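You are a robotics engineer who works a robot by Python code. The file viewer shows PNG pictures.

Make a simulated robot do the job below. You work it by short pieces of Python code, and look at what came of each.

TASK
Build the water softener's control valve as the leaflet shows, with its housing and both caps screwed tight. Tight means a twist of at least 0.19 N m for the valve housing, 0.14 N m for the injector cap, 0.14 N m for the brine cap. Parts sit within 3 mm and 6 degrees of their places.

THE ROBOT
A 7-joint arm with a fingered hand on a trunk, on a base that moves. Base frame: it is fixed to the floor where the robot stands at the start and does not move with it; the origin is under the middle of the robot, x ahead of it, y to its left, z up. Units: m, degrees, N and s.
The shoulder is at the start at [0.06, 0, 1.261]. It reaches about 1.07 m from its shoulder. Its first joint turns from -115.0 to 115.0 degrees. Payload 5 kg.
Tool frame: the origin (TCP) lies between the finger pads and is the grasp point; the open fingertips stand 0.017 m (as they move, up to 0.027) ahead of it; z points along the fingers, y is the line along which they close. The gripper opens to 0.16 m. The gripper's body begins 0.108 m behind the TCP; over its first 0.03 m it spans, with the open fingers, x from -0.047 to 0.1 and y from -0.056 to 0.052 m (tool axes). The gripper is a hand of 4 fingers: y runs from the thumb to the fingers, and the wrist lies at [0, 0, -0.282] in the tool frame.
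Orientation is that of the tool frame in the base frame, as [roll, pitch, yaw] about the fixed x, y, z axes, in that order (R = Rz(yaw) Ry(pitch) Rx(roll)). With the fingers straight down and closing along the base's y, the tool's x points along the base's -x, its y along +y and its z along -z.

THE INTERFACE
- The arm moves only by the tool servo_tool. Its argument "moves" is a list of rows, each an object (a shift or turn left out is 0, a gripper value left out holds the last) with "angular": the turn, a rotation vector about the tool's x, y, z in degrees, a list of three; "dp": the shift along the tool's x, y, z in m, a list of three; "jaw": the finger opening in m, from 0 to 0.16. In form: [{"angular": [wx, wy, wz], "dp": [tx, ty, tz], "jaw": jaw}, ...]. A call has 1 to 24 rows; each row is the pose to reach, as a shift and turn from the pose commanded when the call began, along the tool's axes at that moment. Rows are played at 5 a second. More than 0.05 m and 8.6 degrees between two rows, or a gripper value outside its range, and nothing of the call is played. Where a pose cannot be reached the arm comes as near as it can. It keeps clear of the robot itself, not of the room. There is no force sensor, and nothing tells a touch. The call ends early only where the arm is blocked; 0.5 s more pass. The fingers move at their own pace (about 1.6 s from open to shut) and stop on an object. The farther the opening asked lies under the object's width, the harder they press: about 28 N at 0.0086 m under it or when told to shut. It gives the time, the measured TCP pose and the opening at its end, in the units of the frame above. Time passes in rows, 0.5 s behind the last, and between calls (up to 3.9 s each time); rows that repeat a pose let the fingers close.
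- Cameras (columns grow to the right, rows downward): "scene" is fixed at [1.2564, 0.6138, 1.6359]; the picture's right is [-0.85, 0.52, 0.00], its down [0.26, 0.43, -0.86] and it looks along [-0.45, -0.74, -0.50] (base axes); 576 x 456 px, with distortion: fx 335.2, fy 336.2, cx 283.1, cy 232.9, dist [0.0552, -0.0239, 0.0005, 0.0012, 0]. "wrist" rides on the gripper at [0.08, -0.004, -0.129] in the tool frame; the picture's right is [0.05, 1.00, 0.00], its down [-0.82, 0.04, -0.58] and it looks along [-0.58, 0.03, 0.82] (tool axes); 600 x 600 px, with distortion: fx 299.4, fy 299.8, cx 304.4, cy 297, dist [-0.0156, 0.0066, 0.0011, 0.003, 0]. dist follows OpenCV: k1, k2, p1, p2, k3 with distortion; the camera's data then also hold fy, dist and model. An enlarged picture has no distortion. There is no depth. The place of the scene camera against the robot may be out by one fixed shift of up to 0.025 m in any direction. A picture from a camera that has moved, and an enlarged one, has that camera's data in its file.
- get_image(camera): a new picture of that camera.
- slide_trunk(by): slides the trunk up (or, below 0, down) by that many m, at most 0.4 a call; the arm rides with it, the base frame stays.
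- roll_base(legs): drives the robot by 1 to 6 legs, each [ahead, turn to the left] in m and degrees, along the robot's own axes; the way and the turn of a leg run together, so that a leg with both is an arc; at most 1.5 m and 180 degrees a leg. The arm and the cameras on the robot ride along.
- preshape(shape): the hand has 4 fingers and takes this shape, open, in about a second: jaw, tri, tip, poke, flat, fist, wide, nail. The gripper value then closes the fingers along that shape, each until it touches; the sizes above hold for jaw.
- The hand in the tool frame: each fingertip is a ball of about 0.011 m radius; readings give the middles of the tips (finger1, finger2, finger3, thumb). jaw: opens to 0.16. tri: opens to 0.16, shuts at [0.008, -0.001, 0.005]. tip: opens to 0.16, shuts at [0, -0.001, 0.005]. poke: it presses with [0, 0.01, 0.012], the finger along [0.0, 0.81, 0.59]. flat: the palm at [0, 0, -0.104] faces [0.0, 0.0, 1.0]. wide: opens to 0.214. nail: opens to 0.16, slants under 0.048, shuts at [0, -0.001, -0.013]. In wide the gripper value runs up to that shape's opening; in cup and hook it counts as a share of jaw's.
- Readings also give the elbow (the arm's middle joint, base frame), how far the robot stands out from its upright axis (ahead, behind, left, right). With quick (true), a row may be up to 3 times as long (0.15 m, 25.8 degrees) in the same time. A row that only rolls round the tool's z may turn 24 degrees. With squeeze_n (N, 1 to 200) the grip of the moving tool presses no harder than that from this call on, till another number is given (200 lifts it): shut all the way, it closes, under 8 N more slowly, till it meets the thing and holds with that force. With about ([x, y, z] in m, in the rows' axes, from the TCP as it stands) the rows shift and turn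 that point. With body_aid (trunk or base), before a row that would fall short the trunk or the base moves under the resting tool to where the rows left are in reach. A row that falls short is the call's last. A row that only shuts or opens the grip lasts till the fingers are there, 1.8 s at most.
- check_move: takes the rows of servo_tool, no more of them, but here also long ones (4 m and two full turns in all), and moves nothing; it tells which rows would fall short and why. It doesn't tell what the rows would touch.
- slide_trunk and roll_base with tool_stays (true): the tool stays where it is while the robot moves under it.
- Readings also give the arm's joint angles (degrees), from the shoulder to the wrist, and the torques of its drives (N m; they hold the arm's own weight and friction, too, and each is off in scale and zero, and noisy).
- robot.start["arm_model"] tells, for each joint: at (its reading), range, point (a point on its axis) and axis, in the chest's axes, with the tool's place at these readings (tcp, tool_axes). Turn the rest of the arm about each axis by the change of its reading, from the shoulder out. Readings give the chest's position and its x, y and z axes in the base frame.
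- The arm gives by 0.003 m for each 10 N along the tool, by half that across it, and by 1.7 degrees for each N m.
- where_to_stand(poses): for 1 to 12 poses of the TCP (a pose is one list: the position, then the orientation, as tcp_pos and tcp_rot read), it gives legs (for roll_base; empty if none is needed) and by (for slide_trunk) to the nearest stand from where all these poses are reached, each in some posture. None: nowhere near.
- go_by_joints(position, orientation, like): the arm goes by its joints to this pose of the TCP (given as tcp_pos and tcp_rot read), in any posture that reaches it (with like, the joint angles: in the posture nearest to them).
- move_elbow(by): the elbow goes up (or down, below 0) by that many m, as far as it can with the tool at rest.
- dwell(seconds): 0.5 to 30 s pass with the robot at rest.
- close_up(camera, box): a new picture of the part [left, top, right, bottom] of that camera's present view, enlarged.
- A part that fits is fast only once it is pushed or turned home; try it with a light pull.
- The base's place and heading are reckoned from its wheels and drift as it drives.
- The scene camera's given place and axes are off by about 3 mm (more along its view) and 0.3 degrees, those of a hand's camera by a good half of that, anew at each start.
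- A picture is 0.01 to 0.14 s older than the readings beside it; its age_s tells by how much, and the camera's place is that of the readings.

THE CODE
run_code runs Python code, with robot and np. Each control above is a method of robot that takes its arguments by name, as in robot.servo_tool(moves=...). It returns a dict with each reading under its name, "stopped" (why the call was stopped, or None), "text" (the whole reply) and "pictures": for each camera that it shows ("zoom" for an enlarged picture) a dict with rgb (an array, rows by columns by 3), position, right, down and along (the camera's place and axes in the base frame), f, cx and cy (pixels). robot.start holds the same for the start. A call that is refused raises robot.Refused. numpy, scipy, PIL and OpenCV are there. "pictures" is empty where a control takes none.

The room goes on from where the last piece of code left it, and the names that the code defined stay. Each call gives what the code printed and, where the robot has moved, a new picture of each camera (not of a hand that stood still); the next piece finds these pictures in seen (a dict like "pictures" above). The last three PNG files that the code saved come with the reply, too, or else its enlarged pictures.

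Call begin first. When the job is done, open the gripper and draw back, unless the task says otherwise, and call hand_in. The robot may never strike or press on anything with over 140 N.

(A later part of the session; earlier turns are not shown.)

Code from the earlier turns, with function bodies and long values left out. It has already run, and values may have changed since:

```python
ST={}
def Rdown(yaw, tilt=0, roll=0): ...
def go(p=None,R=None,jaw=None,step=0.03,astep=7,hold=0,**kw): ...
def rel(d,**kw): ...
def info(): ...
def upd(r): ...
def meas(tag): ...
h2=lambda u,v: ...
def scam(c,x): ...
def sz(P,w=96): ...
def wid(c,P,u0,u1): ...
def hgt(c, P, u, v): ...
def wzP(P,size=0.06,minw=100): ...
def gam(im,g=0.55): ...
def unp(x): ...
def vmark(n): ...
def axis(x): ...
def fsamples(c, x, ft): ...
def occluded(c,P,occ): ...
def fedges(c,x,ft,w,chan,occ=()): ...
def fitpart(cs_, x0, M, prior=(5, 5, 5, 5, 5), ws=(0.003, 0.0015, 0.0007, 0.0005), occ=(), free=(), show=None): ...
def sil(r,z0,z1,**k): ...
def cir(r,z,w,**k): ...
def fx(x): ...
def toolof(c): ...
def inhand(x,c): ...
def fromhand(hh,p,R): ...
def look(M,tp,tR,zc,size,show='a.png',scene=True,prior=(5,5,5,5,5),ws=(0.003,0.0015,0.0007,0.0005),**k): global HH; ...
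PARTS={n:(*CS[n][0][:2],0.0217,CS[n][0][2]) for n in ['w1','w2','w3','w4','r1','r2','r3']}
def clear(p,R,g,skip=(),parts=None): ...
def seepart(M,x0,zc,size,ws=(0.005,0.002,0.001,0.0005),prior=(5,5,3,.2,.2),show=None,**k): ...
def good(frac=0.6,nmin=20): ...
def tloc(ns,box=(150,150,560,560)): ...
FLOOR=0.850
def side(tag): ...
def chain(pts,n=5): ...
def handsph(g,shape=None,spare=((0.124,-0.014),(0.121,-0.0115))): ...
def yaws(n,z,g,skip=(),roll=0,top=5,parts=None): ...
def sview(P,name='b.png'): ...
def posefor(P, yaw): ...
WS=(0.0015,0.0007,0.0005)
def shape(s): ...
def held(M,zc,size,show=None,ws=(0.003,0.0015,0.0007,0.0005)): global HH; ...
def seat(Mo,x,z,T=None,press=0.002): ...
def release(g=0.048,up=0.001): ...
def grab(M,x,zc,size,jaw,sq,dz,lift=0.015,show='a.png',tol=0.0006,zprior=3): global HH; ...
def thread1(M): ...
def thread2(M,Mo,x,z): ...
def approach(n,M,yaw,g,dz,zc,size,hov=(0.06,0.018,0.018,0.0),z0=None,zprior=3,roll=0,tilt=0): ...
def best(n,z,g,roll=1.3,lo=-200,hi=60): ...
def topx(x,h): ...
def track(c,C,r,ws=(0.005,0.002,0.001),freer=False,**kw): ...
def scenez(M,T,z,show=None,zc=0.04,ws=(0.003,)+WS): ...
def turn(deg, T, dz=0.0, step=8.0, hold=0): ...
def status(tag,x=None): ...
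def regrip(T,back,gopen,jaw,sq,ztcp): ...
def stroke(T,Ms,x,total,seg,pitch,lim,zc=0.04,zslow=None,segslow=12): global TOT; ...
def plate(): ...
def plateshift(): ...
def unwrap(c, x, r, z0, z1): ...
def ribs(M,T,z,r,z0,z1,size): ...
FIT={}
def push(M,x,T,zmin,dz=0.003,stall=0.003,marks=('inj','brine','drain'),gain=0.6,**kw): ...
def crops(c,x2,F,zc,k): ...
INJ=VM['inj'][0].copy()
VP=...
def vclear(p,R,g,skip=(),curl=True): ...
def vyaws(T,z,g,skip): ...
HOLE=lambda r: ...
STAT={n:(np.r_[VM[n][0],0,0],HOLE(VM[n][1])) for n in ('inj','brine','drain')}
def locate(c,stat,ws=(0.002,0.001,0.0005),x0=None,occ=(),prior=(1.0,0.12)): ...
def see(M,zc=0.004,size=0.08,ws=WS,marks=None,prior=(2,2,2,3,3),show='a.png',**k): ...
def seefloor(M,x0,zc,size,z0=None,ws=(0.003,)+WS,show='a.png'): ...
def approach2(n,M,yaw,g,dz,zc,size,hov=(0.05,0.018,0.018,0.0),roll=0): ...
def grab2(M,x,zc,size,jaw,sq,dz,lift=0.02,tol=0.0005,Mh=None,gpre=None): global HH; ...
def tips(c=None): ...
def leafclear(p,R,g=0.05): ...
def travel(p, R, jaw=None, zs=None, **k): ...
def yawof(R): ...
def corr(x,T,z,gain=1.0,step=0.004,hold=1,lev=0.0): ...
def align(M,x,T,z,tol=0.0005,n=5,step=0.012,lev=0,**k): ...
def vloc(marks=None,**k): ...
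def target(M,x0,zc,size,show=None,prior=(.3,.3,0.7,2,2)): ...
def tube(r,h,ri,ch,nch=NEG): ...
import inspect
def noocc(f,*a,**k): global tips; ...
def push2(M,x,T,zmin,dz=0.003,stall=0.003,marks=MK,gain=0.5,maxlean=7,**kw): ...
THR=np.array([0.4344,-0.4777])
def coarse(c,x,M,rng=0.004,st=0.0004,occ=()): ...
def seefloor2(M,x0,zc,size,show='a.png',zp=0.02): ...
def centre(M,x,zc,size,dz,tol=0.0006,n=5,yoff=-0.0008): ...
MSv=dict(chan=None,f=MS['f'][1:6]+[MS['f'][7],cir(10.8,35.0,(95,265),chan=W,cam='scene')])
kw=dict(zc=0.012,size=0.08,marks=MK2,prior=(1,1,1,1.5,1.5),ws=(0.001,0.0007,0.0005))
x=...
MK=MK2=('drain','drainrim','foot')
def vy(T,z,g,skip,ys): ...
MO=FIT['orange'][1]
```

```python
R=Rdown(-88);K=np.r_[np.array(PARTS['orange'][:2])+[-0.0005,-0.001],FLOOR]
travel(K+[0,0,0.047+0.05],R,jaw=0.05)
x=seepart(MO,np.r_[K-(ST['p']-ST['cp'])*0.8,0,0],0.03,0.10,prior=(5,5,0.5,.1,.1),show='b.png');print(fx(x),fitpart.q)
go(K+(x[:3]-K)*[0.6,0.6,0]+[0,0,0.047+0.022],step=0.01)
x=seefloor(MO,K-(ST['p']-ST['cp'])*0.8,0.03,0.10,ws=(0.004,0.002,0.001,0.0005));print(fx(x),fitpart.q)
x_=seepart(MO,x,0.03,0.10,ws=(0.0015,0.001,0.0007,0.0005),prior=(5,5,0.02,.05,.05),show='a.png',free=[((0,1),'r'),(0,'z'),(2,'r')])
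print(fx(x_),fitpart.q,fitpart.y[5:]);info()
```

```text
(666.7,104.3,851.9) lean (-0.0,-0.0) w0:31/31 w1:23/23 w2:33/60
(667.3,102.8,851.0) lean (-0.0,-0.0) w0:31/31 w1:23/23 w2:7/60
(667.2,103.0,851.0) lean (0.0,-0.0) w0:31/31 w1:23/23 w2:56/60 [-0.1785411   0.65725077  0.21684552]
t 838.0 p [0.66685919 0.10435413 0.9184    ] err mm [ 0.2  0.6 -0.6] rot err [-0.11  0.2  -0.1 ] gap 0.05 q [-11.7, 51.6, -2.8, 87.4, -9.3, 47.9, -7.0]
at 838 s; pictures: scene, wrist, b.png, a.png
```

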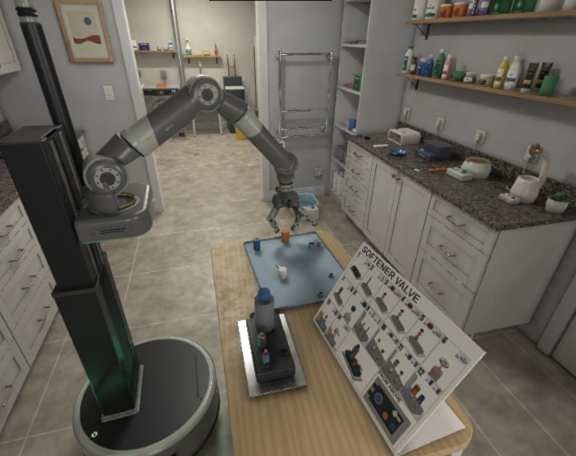

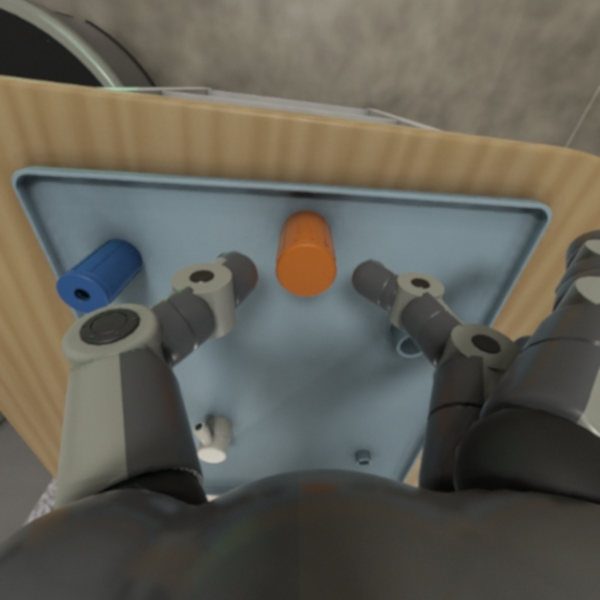

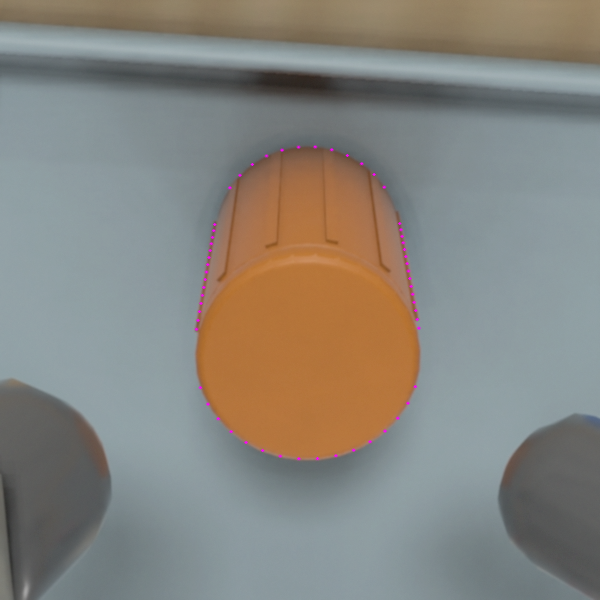

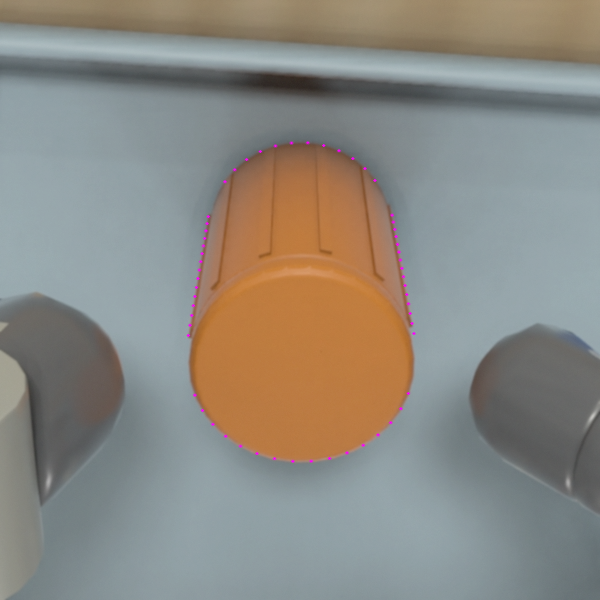

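```python
MO=dict(chan=MO['chan'],f=[cir(16.95,52.3,(105,255)),cir(16.95,0.2,(-55,55)),sil(17.45,6,44)])
go(K+(x[:3]-K)*[0.6,0.6,0]+[0,0,0.048],step=0.007)
x=np.r_[K,0,0]
def centre3(M,x,zc,size,dz,tol=0.0006,n=4,yoff=-0.0008):
    for i in range(n+1):
        x=seefloor(M,x,zc,size,show=None)
        T=x[:3]+[0,0,dz]-ST['cR'].apply([0,yoff,0]);off=T-ST['cp'];print('centre',fx(x),fitpart.q,'off',(off*1e3).round(1))
        if np.linalg.norm(off[:2])<tol or i==n: return x
        go(ST['cp']+off*[0.7,0.7,0])
x=centre3(MO,x,0.03,0.10,0.048)
r=go(jaw=0.022,hold=2,squeeze_n=8);print(r['finger_gap'],r['fingertips'])
x=seepart(MO,x,0.03,0.10,prior=(3,3,1,3,3),ws=(0.002,)+WS);print('closed',fx(x),fitpart.q);HH=inhand(x,seepart.c)
rel((0,0,0.02),step=0.005,hold=1)
x=held(MO,0.03,0.10,show='a.png',ws=(0.002,)+WS)
```

```text
centre (668.5,102.6,849.8) lean (0.0,-0.0) w0:3/31 w1:23/23 w2:50/60 off [ 2.4 -0.2 -0.2]
centre (668.5,103.2,850.0) lean (0.0,-0.0) w0:31/31 w1:23/23 w2:60/60 off [0.7 0.5 0. ]
centre (667.8,103.4,849.8) lean (-0.0,-0.0) w0:6/31 w1:23/23 w2:60/60 off [-0.5  0.4 -0.2]
centre (667.8,103.5,848.7) lean (0.0,-0.0) w0:0/31 w1:23/23 w2:38/60 off [-0.2  0.2 -1.3]
0.0304 [[0.0301, 0.1025, -0.0002], [-0.0009, 0.0255, 0.0066], [-0.0305, 0.1023, -0.0006], [0.0007, -0.028, 0.0045]]
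closed (668.2,103.9,850.7) lean (0.1,0.3) w0:31/31 w1:23/23 w2:51/51
held (668.2,104.0,870.7) lean (0.1,0.4) w0:30/31 w1:23/23 w2:52/52 hand [ 0.6 -0.6 47.3] gap 0.0306 spare [0.0301, 0.0944, 0.0043]
at 843 s; pictures: scene, wrist, a.png
```

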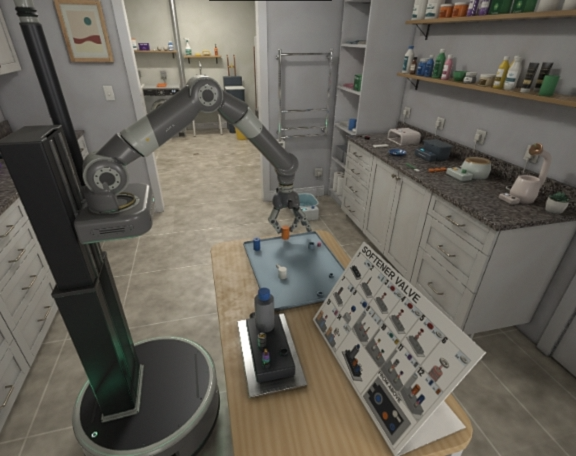

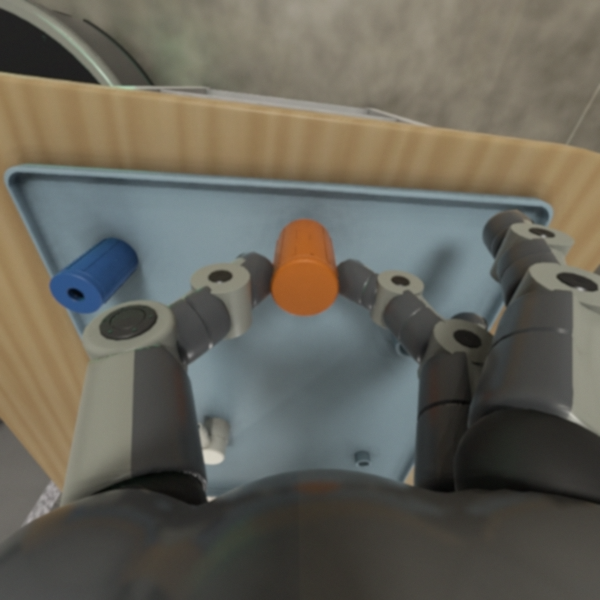

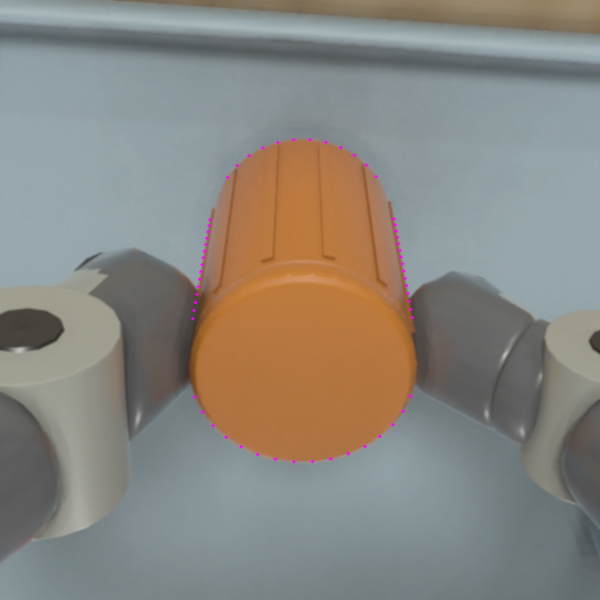

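```python
PARTS.pop('orange')
CI=np.array(INJ[:2])
P,R=posefor(np.r_[CI,0.952],-122)
travel(P,R,zs=1.115)
kw=dict(zc=0.022,size=0.11,marks=MK,prior=(1.5,1.5,1.5,2,2),ws=(0.002,0.001,0.0007,0.0005))
x=see(MO,**kw)
```

```text
part (434.5,-480.3,951.8) lean (-0.2,-1.5) w0:27/31 w1:23/23 w2:22/46 s0:31/31 s1:6/23 s2:41/42 | hand [ 0.1 -0.6 49.2]
    arm [ 0.7 -2.2  1.7] read [ 2.3 -2.   2.4] {'drain': [72, 72], 'drainrim': [25, 33]} tq [-26.86, -9.34] gap 0.0302
at 850 s; pictures: scene, wrist, a.png
```

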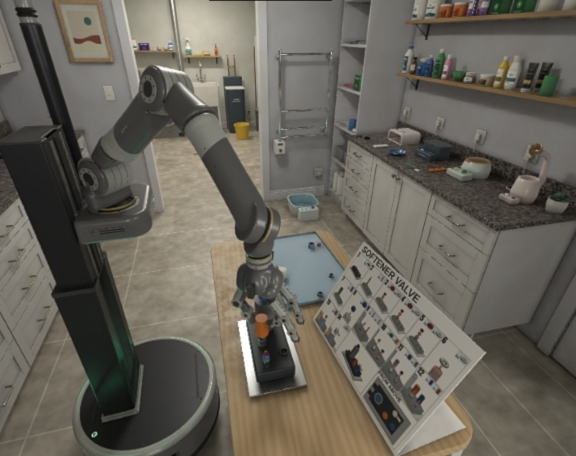

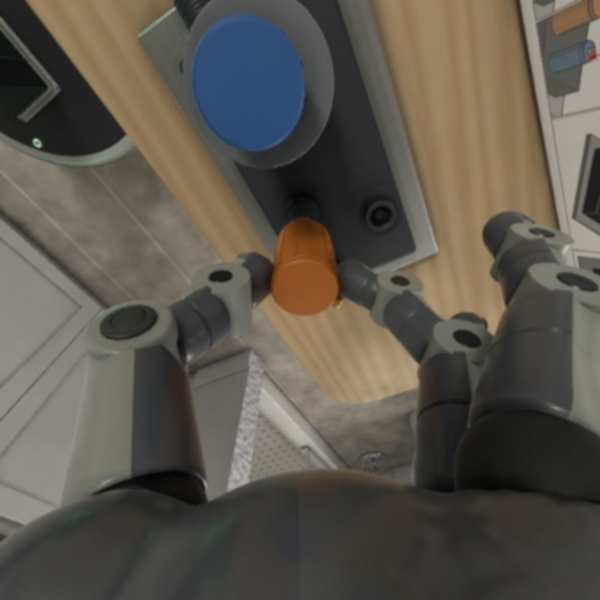

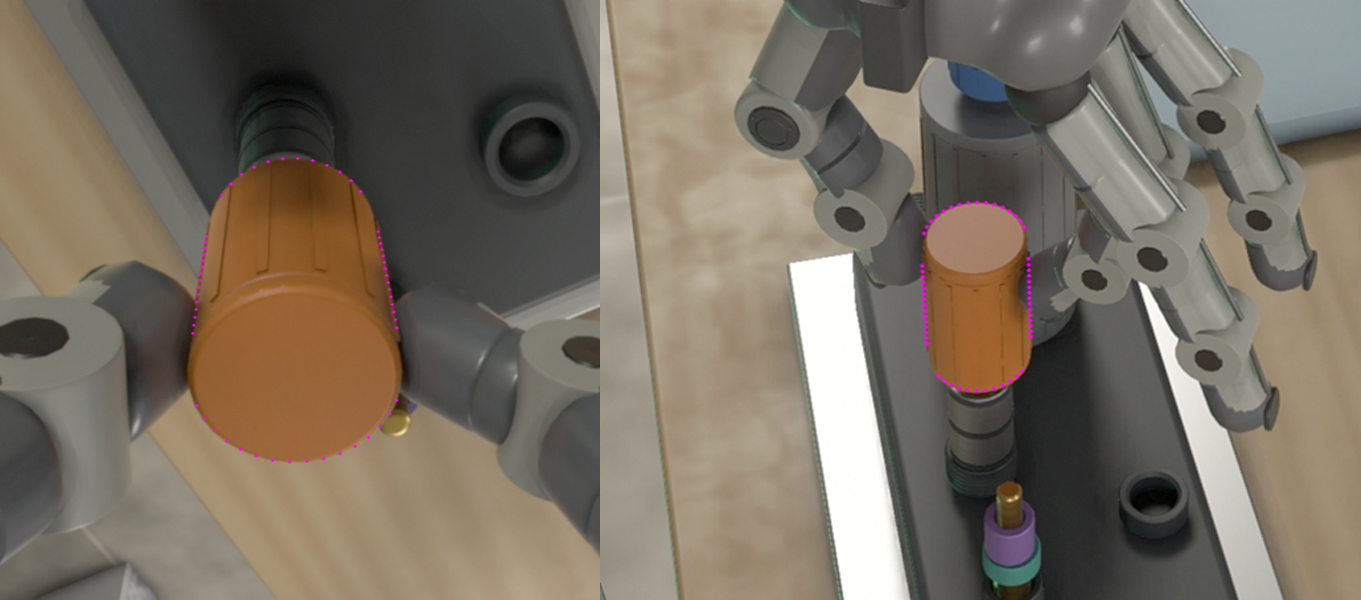

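```python
xx=fitpart(look.cs,x,MO,occ=tips(look.cs[0]),prior=(2,2,2,2,2),ws=(0.001,0.0007,0.0005),free=[(0,'r'),(1,'r'),(0,'z'),(2,'r')])
print(fx(xx),fitpart.q,fitpart.y[5:])
MO=dict(chan=MO['chan'],f=fitpart.F);HH=inhand(xx,look.cs[0]);x=xx
kw['prior']=(1,1,1,1.5,1.5);kw['ws']=(0.0015,0.0007,0.0005)
x=align(MO,x,CI,0.942,tol=0.0007,n=6,step=0.006,lev=0.7,**kw)
```

```text
(434.4,-480.6,951.4) lean (-0.0,-0.9) w0:30/31 w1:23/23 w2:46/47 s0:31/31 s1:23/23 s2:41/42 [-0.15941185  0.16101198  0.71343432  0.29527301]
part (434.1,-477.7,942.4) lean (0.1,-0.0) w0:31/31 w1:23/23 w2:44/47 s0:29/31 s1:23/23 s2:41/43 | hand [-0.1 -0.5 49.1]
    arm [ 0.4 -1.5  1.7] read [ 0.7 -0.9  1.4] {'drain': [72, 72], 'drainrim': [23, 33]} tq [-26.79, -9.23] gap 0.0302
at 851 s; pictures: scene, wrist, a.png
```

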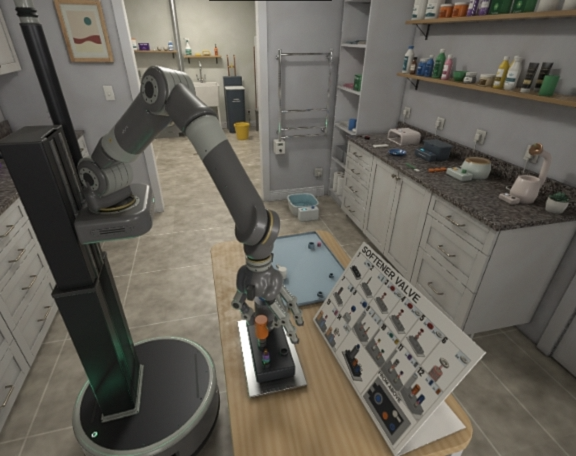

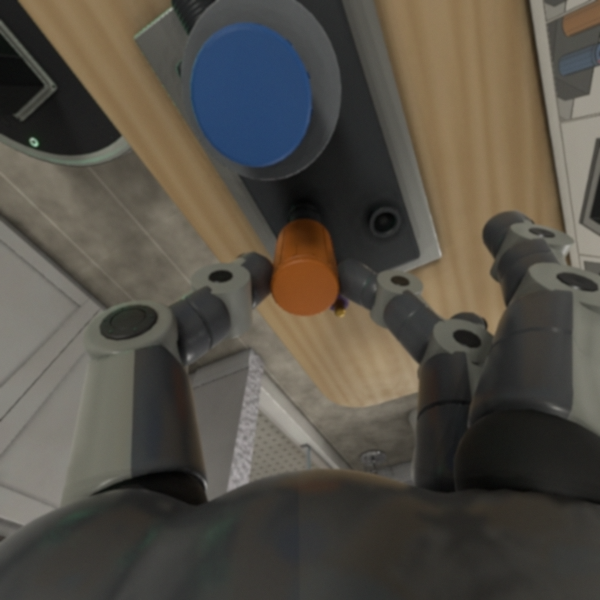

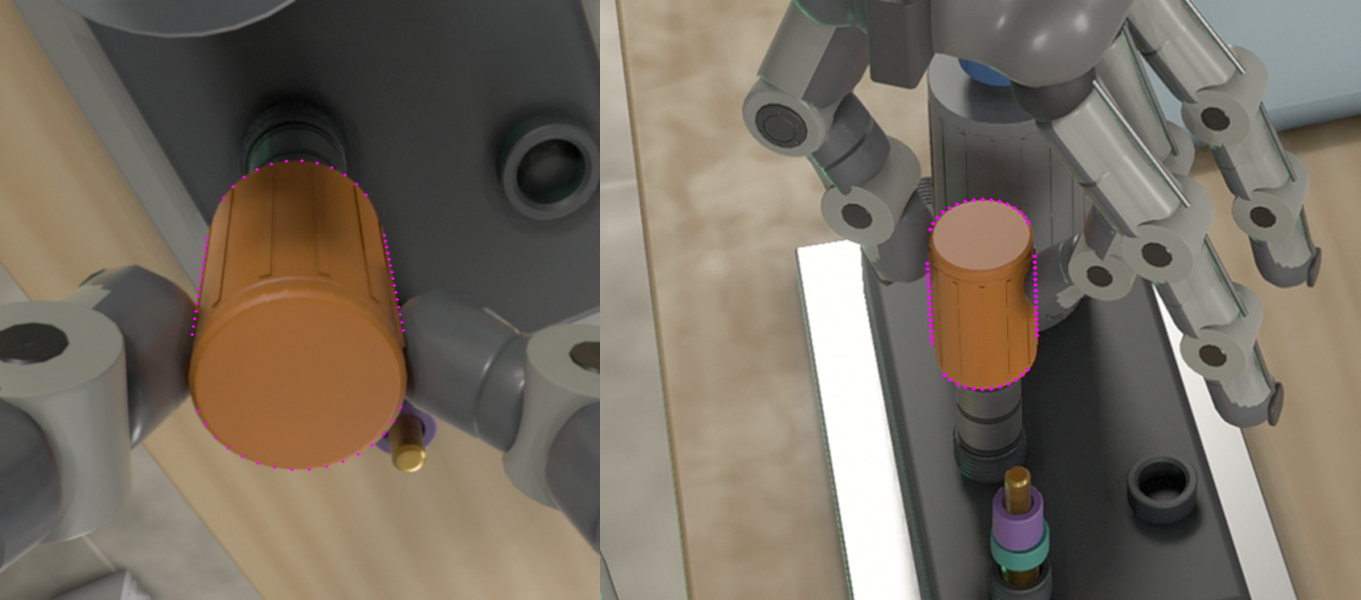

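```python
x=push2(MO,x,CI,0.933,dz=0.0035,stall=0.0025,gain=0.6,maxlean=4,**kw)
assert x[2]<0.934
x=push2(MO,x,CI,0.911,dz=0.006,stall=0.003,gain=0.6,maxlean=4,**kw)
assert x[2]<0.912
x=push2(MO,x,CI,0.897,dz=0.0025,stall=0.0018,gain=0.5,maxlean=4,**kw);status('set',x)
```

```text
part (434.0,-476.7,938.3) lean (0.1,-0.3) w0:31/31 w1:23/23 w2:45/46 s0:26/31 s1:23/23 s2:31/43 | hand [-0.1 -0.5 49.3]
    arm [ 0.3 -0.5  1.2] read [ 2.4 -1.1  2. ] {'drain': [72, 72], 'drainrim': [23, 33]} tq [-26.07, -9.61] gap 0.0302
part (433.1,-476.7,935.2) lean (0.2,-0.2) w0:31/31 w1:23/23 w2:44/47 s0:30/31 s1:23/23 s2:40/43 | hand [-0.1 -0.5 49.2]
    arm [-0.7  0.   1.5] read [ 0.6 -0.1  1.7] {'drain': [72, 72], 'drainrim': [23, 33]} tq [-26.63, -9.46] gap 0.0302
part (434.6,-476.4,932.4) lean (0.1,-0.1) w0:31/31 w1:23/23 w2:42/47 s0:29/31 s1:23/23 s2:38/43 | hand [-0.  -0.5 49.1]
    arm [0.1 0.9 2.1] read [0.2 0.6 1.6] {'drain': [72, 72], 'drainrim': [23, 33]} tq [-27.03, -9.46] gap 0.0302
asked z 931.9
part (434.4,-477.4,924.6) lean (0.2,-0.3) w0:31/31 w1:23/23 w2:40/47 s0:31/31 s1:23/23 s2:40/43 | hand [-0.  -0.6 49.2]
    arm [0.2 0.5 0.3] read [0.8 0.7 0.7] {'drain': [72, 72], 'drainrim': [24, 33]} tq [-26.35, -9.53] gap 0.0302
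part (434.1,-478.5,919.2) lean (0.1,-0.5) w0:31/31 w1:23/23 w2:44/46 s0:31/31 s1:23/23 s2:35/42 | hand [-0.1 -0.6 49.4]
    arm [ 0.  -0.3  1.1] read [1.1 0.2 1.3] {'drain': [72, 72], 'drainrim': [22, 33]} tq [-27.38, -9.19] gap 0.0302
part (434.3,-478.9,912.4) lean (0.1,-0.6) w0:31/31 w1:23/23 w2:43/46 s0:31/31 s1:23/23 s2:40/42 | hand [-0.1 -0.6 49.5]
    arm [ 0.3 -1.2  0.5] read [0.8 0.1 0.7] {'drain': [72, 72], 'drainrim': [24, 33]} tq [-27.59, -9.01] gap 0.0302
part (433.7,-476.5,905.7) lean (1.0,-1.3) w0:31/31 w1:23/23 w2:47/48 s0:31/31 s1:23/23 s2:39/42 | hand [-0.  -0.9 49.2]
    arm [-0.1  0.2 -0.5] read [0.3 0.9 0.1] {'drain': [72, 72], 'drainrim': [24, 33]} tq [-26.78, -9.38] gap 0.0309
asked z 908.4
part (434.0,-476.7,903.7) lean (1.1,-1.2) w0:31/31 w1:23/23 w2:45/47 s0:31/31 s1:23/23 s2:41/42 | hand [-0.  -0.9 49. ]
    arm [-0.   0.5 -0.3] read [0.4 0.3 0.2] {'drain': [72, 72], 'drainrim': [23, 33]} tq [-27.26, -9.15] gap 0.0308
part (434.2,-477.7,901.5) lean (1.1,-1.2) w0:31/31 w1:23/23 w2:46/48 s0:31/31 s1:19/19 s2:41/42 | hand [ 0.  -0.9 48.9]
    arm [ 0.  -0.1  0.1] read [1.2 1.1 0.2] {'drain': [72, 72], 'drainrim': [23, 33]} tq [-27.26, -9.18] gap 0.0308
part (434.2,-477.4,899.3) lean (0.6,-2.2) w0:31/31 w1:23/23 w2:45/48 s0:31/31 s1:18/18 s2:40/42 | hand [ 0.8 -1.  49. ]
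    arm [-0.3 -0.5  0.4] read [ 0.3 -0.   0.7] {'drain': [72, 72], 'drainrim': [24, 33]} tq [-27.38, -9.3] gap 0.0308
part (434.2,-477.3,897.9) lean (0.4,-1.2) w0:31/31 w1:23/23 w2:45/48 s0:29/31 s1:18/20 s2:39/41 | hand [ 0.8 -1.1 49.1]
    arm [-0.3 -0.3  1.6] read [0.3 0.9 1.2] {'drain': [72, 72], 'drainrim': [23, 33]} tq [-27.14, -9.45] gap 0.0309
asked z 895.7
set (434.2,-477.3,897.9) lean (0.4,-1.2) w0:31/31 w1:23/23 w2:45/48 s0:29/31 s1:18/20 s2:39/41 tq -27.14 -9.45 j7 -0.21 q7 -46.4 err [0.3 0.9 1.2] yaw err -0.0 gap 0.0309 tipx -0.0009 -0.0003
at 857 s; pictures: scene, wrist, a.png
```

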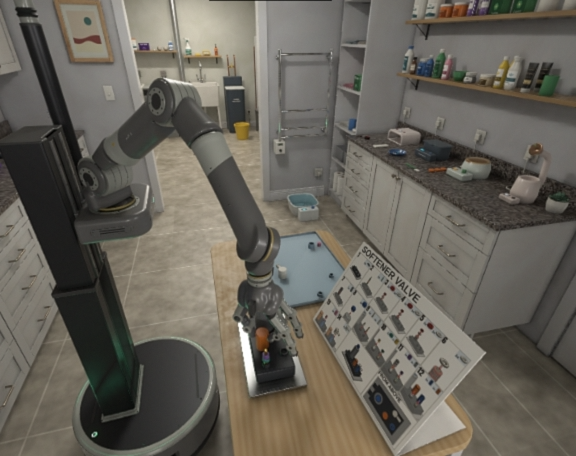

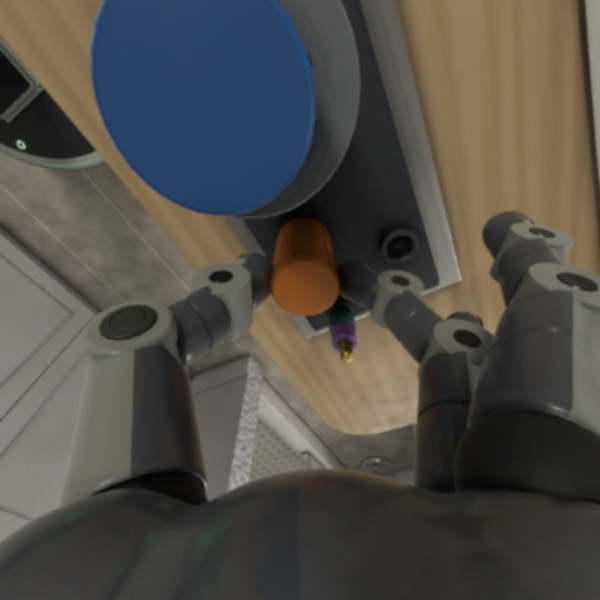

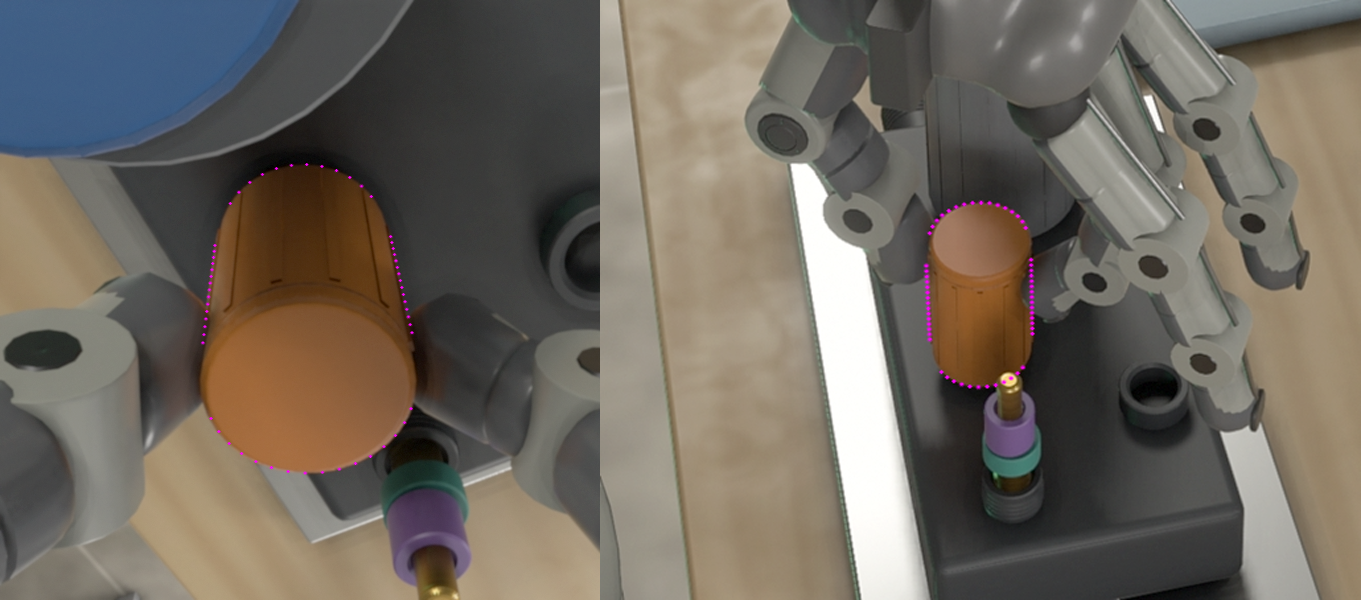

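```python
for i in range(3):
    z0=x[2];rel((0,0,-0.0018));x=see(MO,**kw);status('set',None)
    if z0-x[2]<0.0006: break
```

```text
part (434.1,-477.3,897.6) lean (0.1,-0.7) w0:31/31 w1:23/23 w2:46/47 s0:31/31 s1:18/21 s2:39/41 | hand [ 0.3 -0.7 48.4]
    arm [-0.3  0.3  2.4] read [0.2 0.8 2.5] {'drain': [72, 72], 'drainrim': [23, 33]} tq [-25.14, -9.16] gap 0.0305
set  tq -25.14 -9.16 j7 -0.27 q7 -46.4 err [0.2 0.8 2.5] yaw err -0.0 gap 0.0305 tipx -0.0009 0.0002
at 858 s; pictures: scene, wrist, a.png
```

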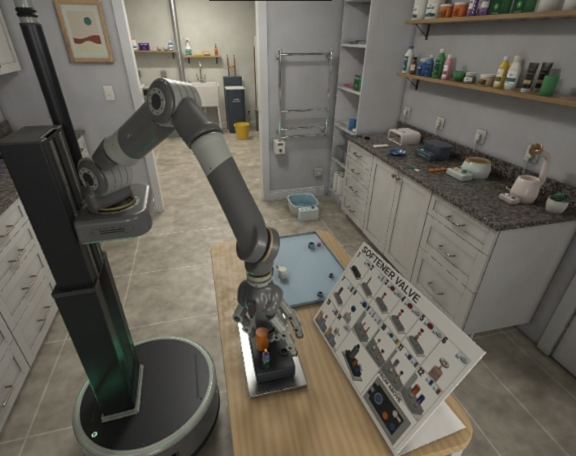

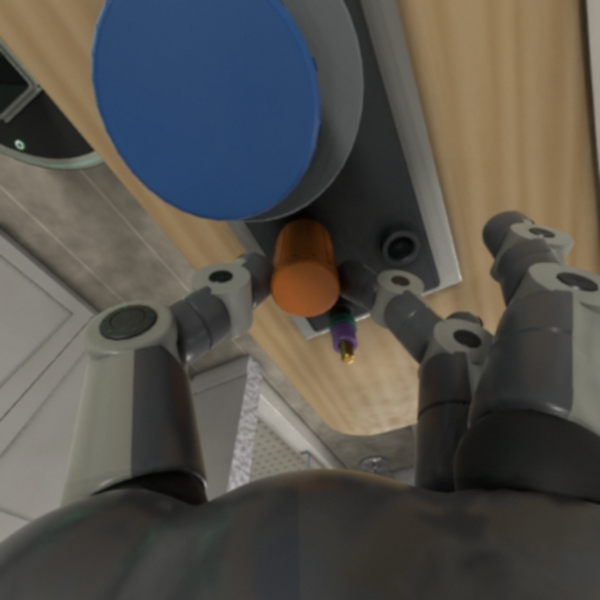

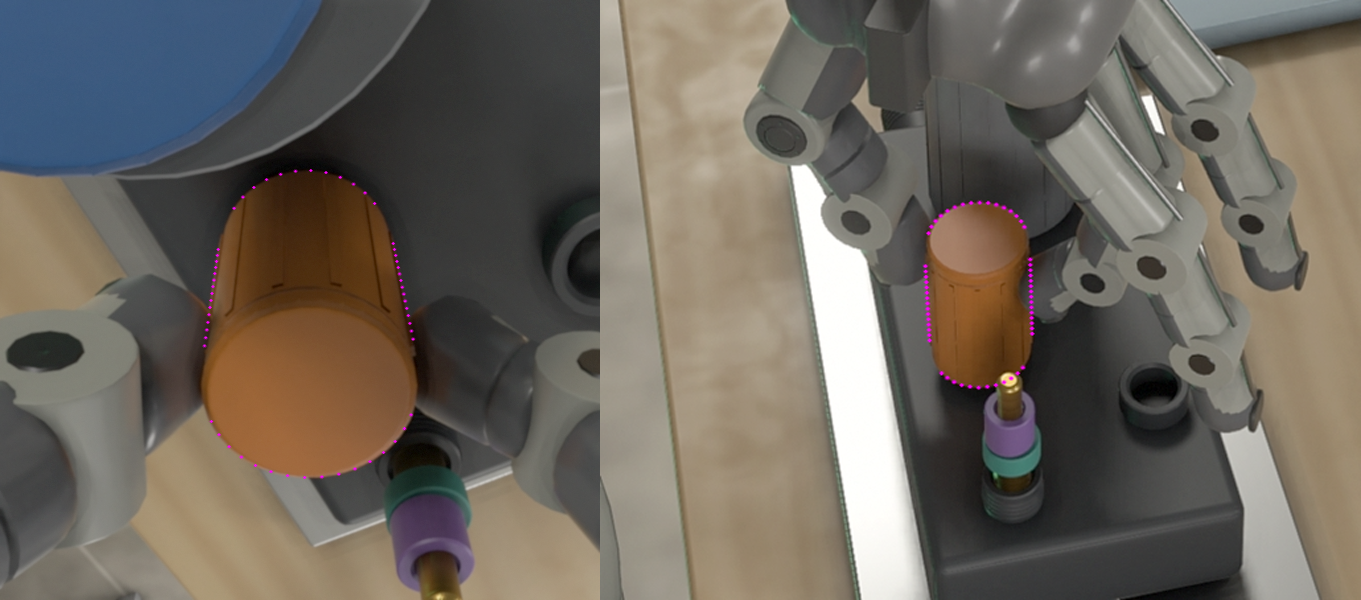

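```python
TOT=0
MOs=dict(chan=MO['chan'],f=[MO['f'][0],cir(MO['f'][1]['r']*1e3,0.2,(-60,10)),MO['f'][2]])
x0=scenez(MOs,CI,x[2],show='b.png',zc=0.025,ws=(0.0015,0.0007,0.0005));print('start',fx(x0),fitpart.q, yawof(ST['cR']))
x,done,hit=stroke(CI,MOs,x0,27,27,0.0025,0.0,zc=0.025)
def cycle(T,Ms,x,y0,y1,gopen,jaw,sq,dzt,pitch,lim,seg=32,zc=0.025,press=0.0012):
    regrip(T,y0-yawof(ST['cR']),gopen,jaw,sq,x[2]+dzt)
    if press: rel((0,0,-press))
    return stroke(T,Ms,x,y0-y1,seg,pitch,lim,zc=zc)
for i in range(2):
    x,done,hit=cycle(CI,MOs,x,-85,-149,0.046,0.02,10,0.048,0.0025,-0.05)
    if hit: break
print(yawof(ST['cR']))
```

```text
start (434.2,-477.6,897.6) lean (0.0,-0.0) s0:31/31 s1:15/15 s2:40/42 -121.9988214409183
27 z 897.5 j7 -0.2 err [0.4 1.4 2.3] gap 0.0311
gripped  tq -27.78 -8.97 j7 -0.25 q7 -75.7 err [ 0.7 -0.5 -0.7] yaw err -0.2 gap 0.03 tipx 0.0008 -0.0002
59 z 897.3 j7 -0.22 err [ 0.3 -0.8  0.5] gap 0.0298
91 z 897.1 j7 -0.2 err [ 0.2 -0.6  0.7] gap 0.029
gripped  tq -27.35 -8.69 j7 -0.28 q7 -75.6 err [-0.2  0.3  1.3] yaw err -0.2 gap 0.0292 tipx 0.0006 -0.0006
123 z 896.9 j7 -0.21 err [0.  0.1 1.1] gap 0.0307
155 z 896.7 j7 -0.24 err [-0.1 -0.4  2.5] gap 0.0308
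-149.0
at 876 s; pictures: scene, wrist, b.png, a.png
```

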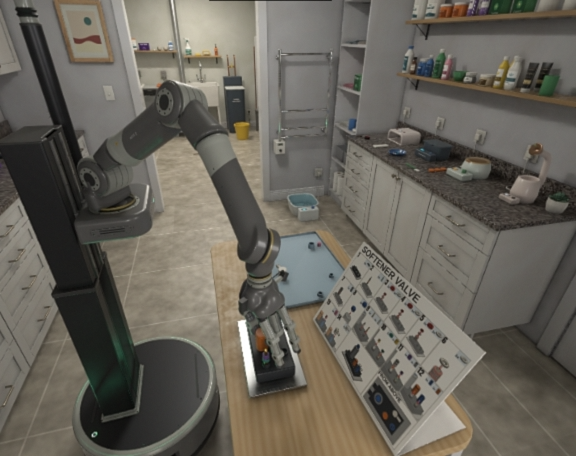

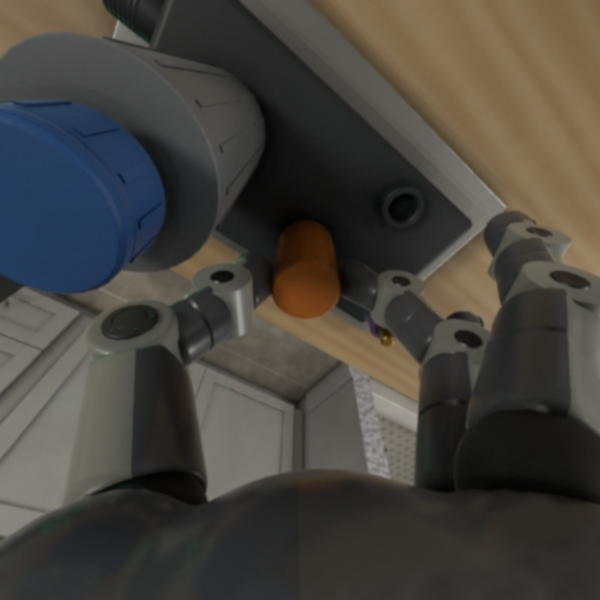

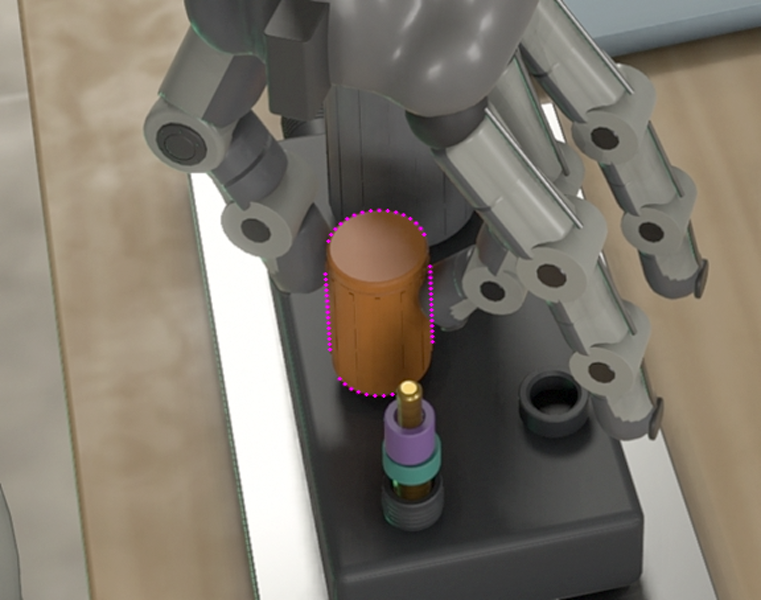

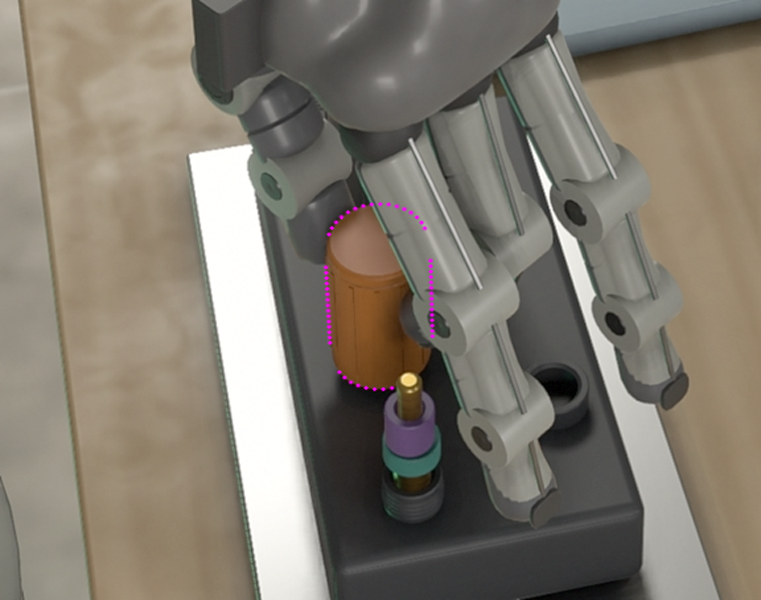

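```python
for i in range(9):
    z0=x[2]
    x,done,hit=cycle(CI,MOs,x,-85,-149,0.044,0.02,12,0.048,0.002,-0.12,press=0.0008)
    if hit or z0-x[2]<0.00005: break
print(yawof(ST['cR']),hit)
```

```text
gripped  tq -27.27 -8.33 j7 -0.25 q7 -75.8 err [ 0.3 -0.7  1.3] yaw err -0.0 gap 0.031 tipx 0.0 0.0002
187 z 896.5 j7 -0.24 err [-0.5 -0.3  1.4] gap 0.0309
219 z 896.3 j7 -0.2 err [-0.7 -0.3  1.2] gap 0.0309
gripped  tq -27.8 -8.68 j7 -0.22 q7 -76.0 err [ 0.1 -1.6 -0.1] yaw err 0.1 gap 0.0299 tipx -0.0006 -0.0003
251 z 896.1 j7 -0.2 err [-0.7 -1.7  0.5] gap 0.0299
283 z 895.9 j7 -0.22 err [-0.3 -0.9  0.2] gap 0.0299
gripped  tq -28.24 -8.72 j7 -0.26 q7 -76.2 err [ 1.1 -0.6  0.4] yaw err 0.0 gap 0.0308 tipx 0.0005 -0.0004
315 z 895.8 j7 -0.22 err [ 0.8 -0.8  1.2] gap 0.0302
347 z 895.6 j7 -0.24 err [-0.  -0.5  1. ] gap 0.0299
gripped  tq -27.95 -8.95 j7 -0.26 q7 -75.3 err [ 1.  -0.4 -1. ] yaw err 0.1 gap 0.031 tipx -0.0007 0.0001
379 z 895.4 j7 -0.22 err [ 0.  -1.   0.5] gap 0.0305
411 z 895.3 j7 -0.21 err [-0.7 -0.4 -0.3] gap 0.0304
gripped  tq -27.68 -8.51 j7 -0.27 q7 -75.6 err [-0.3 -1.2 -0.7] yaw err -0.1 gap 0.0304 tipx -0.0003 0.0001
443 z 895.1 j7 -0.27 err [-1.  -0.8 -0.1] gap 0.03
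475 z 894.9 j7 -0.21 err [-0.9 -0.1 -0.1] gap 0.0294
gripped  tq -27.87 -9.18 j7 -0.26 q7 -75.5 err [ 0.4  0.3 -0.2] yaw err -0.1 gap 0.0299 tipx -0.0001 0.0005
507 z 894.7 j7 -0.2 err [0.1 0.3 0.5] gap 0.03
539 z 894.6 j7 -0.24 err [-0.1  0.6  0.7] gap 0.0298
gripped  tq -27.71 -8.43 j7 -0.24 q7 -76.0 err [-0.  -1.9 -1.4] yaw err -0.2 gap 0.0318 tipx 0.0001 -0.0001
571 z 894.4 j7 -0.24 err [ 0.6 -1.3  0.4] gap 0.0314
603 z 894.2 j7 -0.21 err [ 0.  -0.7  0.4] gap 0.0313
gripped  tq -27.93 -8.56 j7 -0.23 q7 -76.3 err [ 1.2 -0.8 -0.8] yaw err 0.2 gap 0.0324 tipx 0.0001 -0.0008
635 z 894.1 j7 -0.25 err [ 0.7 -0.8 -0.1] gap 0.0318
667 z 893.9 j7 -0.25 err [-0.4 -1.4  1.2] gap 0.0317
gripped  tq -28.04 -8.64 j7 -0.25 q7 -75.4 err [ 0.7 -0.7 -0.8] yaw err -0.2 gap 0.0308 tipx -0.0003 -0.0001
699 z 893.7 j7 -0.19 err [-0.4 -0.   0.5] gap 0.0306
731 z 893.5 j7 -0.23 err [-0.8  0.4  0.8] gap 0.0306
-149.0 False
at 955 s; pictures: scene, wrist, a.png
```

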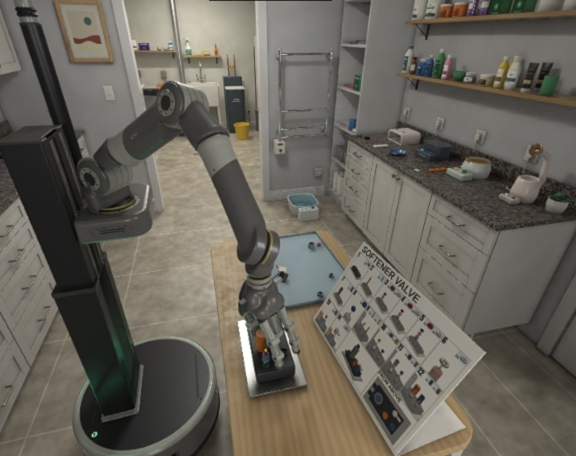

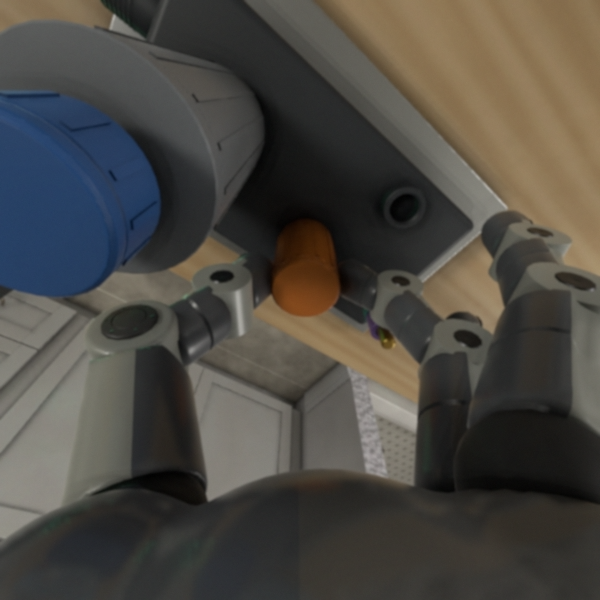

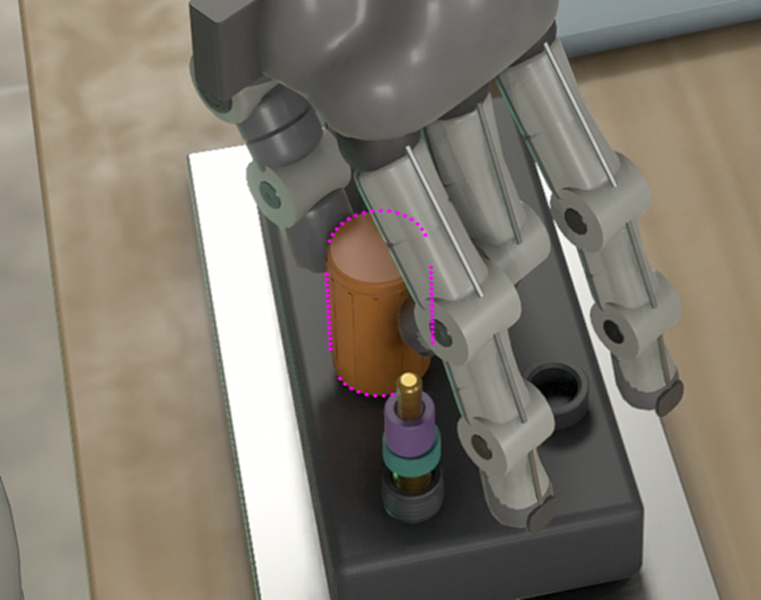

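```python
for i in range(8):
    z0=x[2]
    x,done,hit=cycle(CI,MOs,x,-85,-149,0.044,0.02,12,0.048,0.002,-0.14,seg=32 if x[2]>0.8925 else 16,press=0.0008)
    if hit or z0-x[2]<0.00008: break
print(yawof(ST['cR']),hit)
```

```text
gripped  tq -27.29 -8.45 j7 -0.26 q7 -75.7 err [-0.  -0.4 -0. ] yaw err -0.3 gap 0.0301 tipx 0.0001 -0.0004
763 z 893.3 j7 -0.24 err [ 0.6 -1.   0.7] gap 0.0295
795 z 893.1 j7 -0.23 err [ 0.6 -1.1  0.7] gap 0.0292
gripped  tq -27.85 -8.79 j7 -0.27 q7 -76.0 err [-0.6 -1.2 -1.8] yaw err -0.3 gap 0.0316 tipx 0.0005 0.0
827 z 893.0 j7 -0.22 err [-1.1 -0.7 -1. ] gap 0.0309
859 z 892.7 j7 -0.2 err [-1.3 -0.6 -0.9] gap 0.0303
gripped  tq -28.22 -9.11 j7 -0.25 q7 -75.2 err [-1.  -0.7 -0.7] yaw err -0.1 gap 0.0325 tipx 0.0007 -0.0007
891 z 892.5 j7 -0.22 err [-0.  -0.3  0.3] gap 0.0325
923 z 892.4 j7 -0.2 err [-0.3 -0.5  0. ] gap 0.0323
gripped  tq -27.68 -8.84 j7 -0.23 q7 -75.4 err [-0.3 -0.3 -0.1] yaw err -0.1 gap 0.0303 tipx -0.0004 -0.0002
939 z 892.4 j7 -0.21 err [-0.4 -0.3  0.6] gap 0.0302
955 z 892.2 j7 -0.21 err [-0.3 -0.3  0.7] gap 0.0299
971 z 892.2 j7 -0.23 err [-0.4 -0.   0.7] gap 0.0299
987 z 892.1 j7 -0.24 err [ 0.1 -0.   1.3] gap 0.0299
gripped  tq -28.24 -8.93 j7 -0.24 q7 -75.9 err [ 0.2  0.4 -1. ] yaw err -0.1 gap 0.0328 tipx -0.0001 0.0002
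1003 z 892.0 j7 -0.22 err [ 0.2  0.1 -0.4] gap 0.0325
1019 z 891.9 j7 -0.24 err [ 0.2 -0.1 -0.3] gap 0.0324
1035 z 891.9 j7 -0.25 err [ 0.7 -0.9 -0.4] gap 0.0323
1051 z 891.7 j7 -0.26 err [ 0.8 -1.  -0.2] gap 0.0323
gripped  tq -27.45 -8.16 j7 -0.26 q7 -76.2 err [-0.9 -1.  -1.4] yaw err -0.1 gap 0.0321 tipx 0.0002 0.0
1067 z 891.7 j7 -0.21 err [-0.8 -1.1 -0.6] gap 0.0315
1083 z 891.5 j7 -0.14 err [-0.7 -1.2 -0.5] gap 0.0314
1099 z 891.5 j7 -0.09 err [ 0.3 -0.8  1. ] gap 0.0312
-133.0 True
at 1012 s; pictures: scene, wrist, a.png
```

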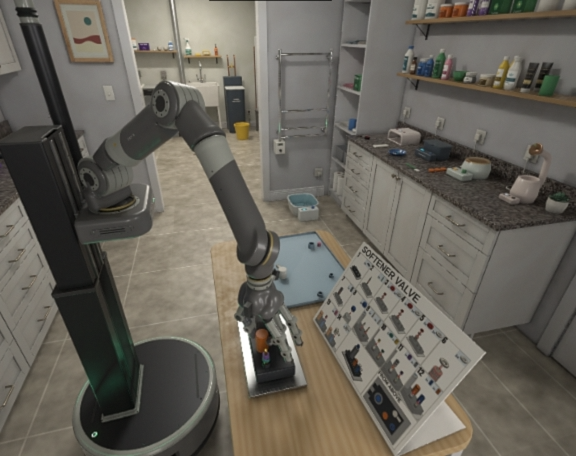

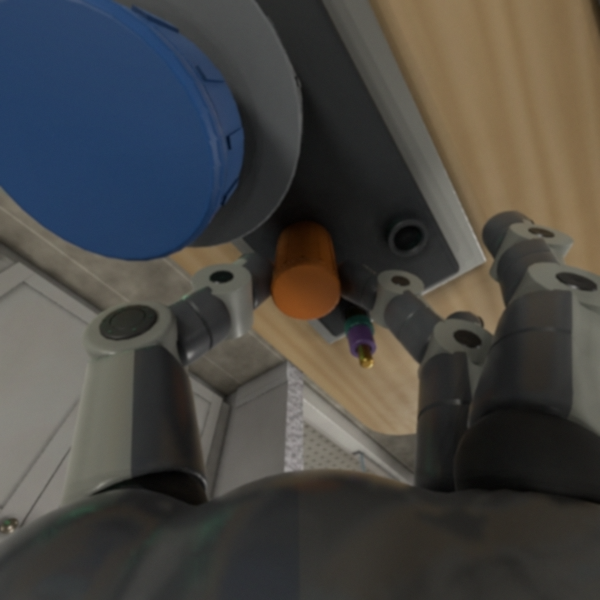

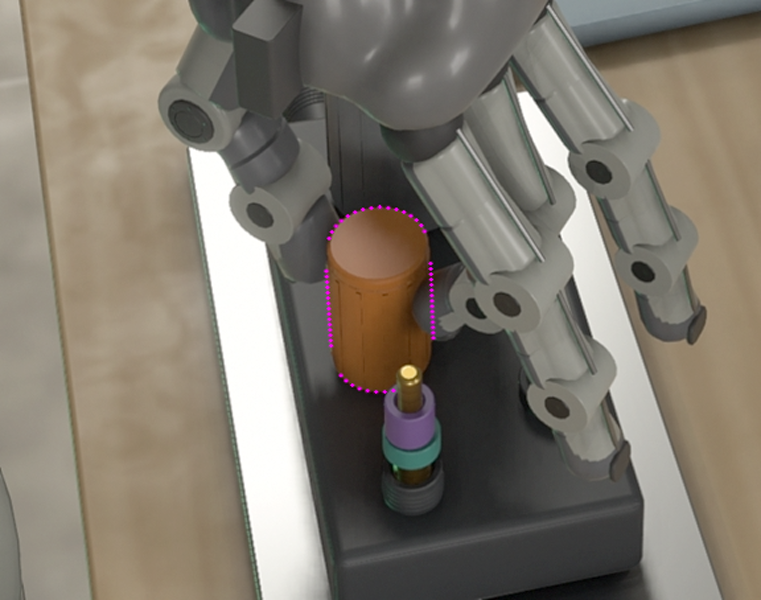

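```python
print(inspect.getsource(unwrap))
regrip(CI,-100-yawof(ST['cR']),0.044,0.01,24,x[2]+0.0475)
def j7avg(n=4):
    o=[ST['r']['joint torques'][6]]
    for i in range(n-1): upd(robot.dwell(seconds=0.5));o.append(ST['r']['joint torques'][6])
    return round(float(np.mean(o)),3)
print('rest',j7avg())
u0=ribs(MO,CI,x[2],0.0172,0.012,0.044,0.10)
print(type(u0),[getattr(a,'shape',a) for a in u0] if isinstance(u0,tuple) else u0.shape)
```

```text
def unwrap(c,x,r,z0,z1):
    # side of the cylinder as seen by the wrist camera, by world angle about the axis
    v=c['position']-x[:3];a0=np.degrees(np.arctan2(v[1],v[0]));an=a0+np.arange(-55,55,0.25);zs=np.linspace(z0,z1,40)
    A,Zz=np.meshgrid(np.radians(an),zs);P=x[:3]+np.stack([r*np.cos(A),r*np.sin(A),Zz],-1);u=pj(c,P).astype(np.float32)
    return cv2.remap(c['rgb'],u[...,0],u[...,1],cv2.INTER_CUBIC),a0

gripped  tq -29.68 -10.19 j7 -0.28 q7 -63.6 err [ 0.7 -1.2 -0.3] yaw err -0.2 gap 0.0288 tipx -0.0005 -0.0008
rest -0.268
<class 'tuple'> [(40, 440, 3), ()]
at 1020 s; pictures: scene, wrist, 1949_zoom.png
```

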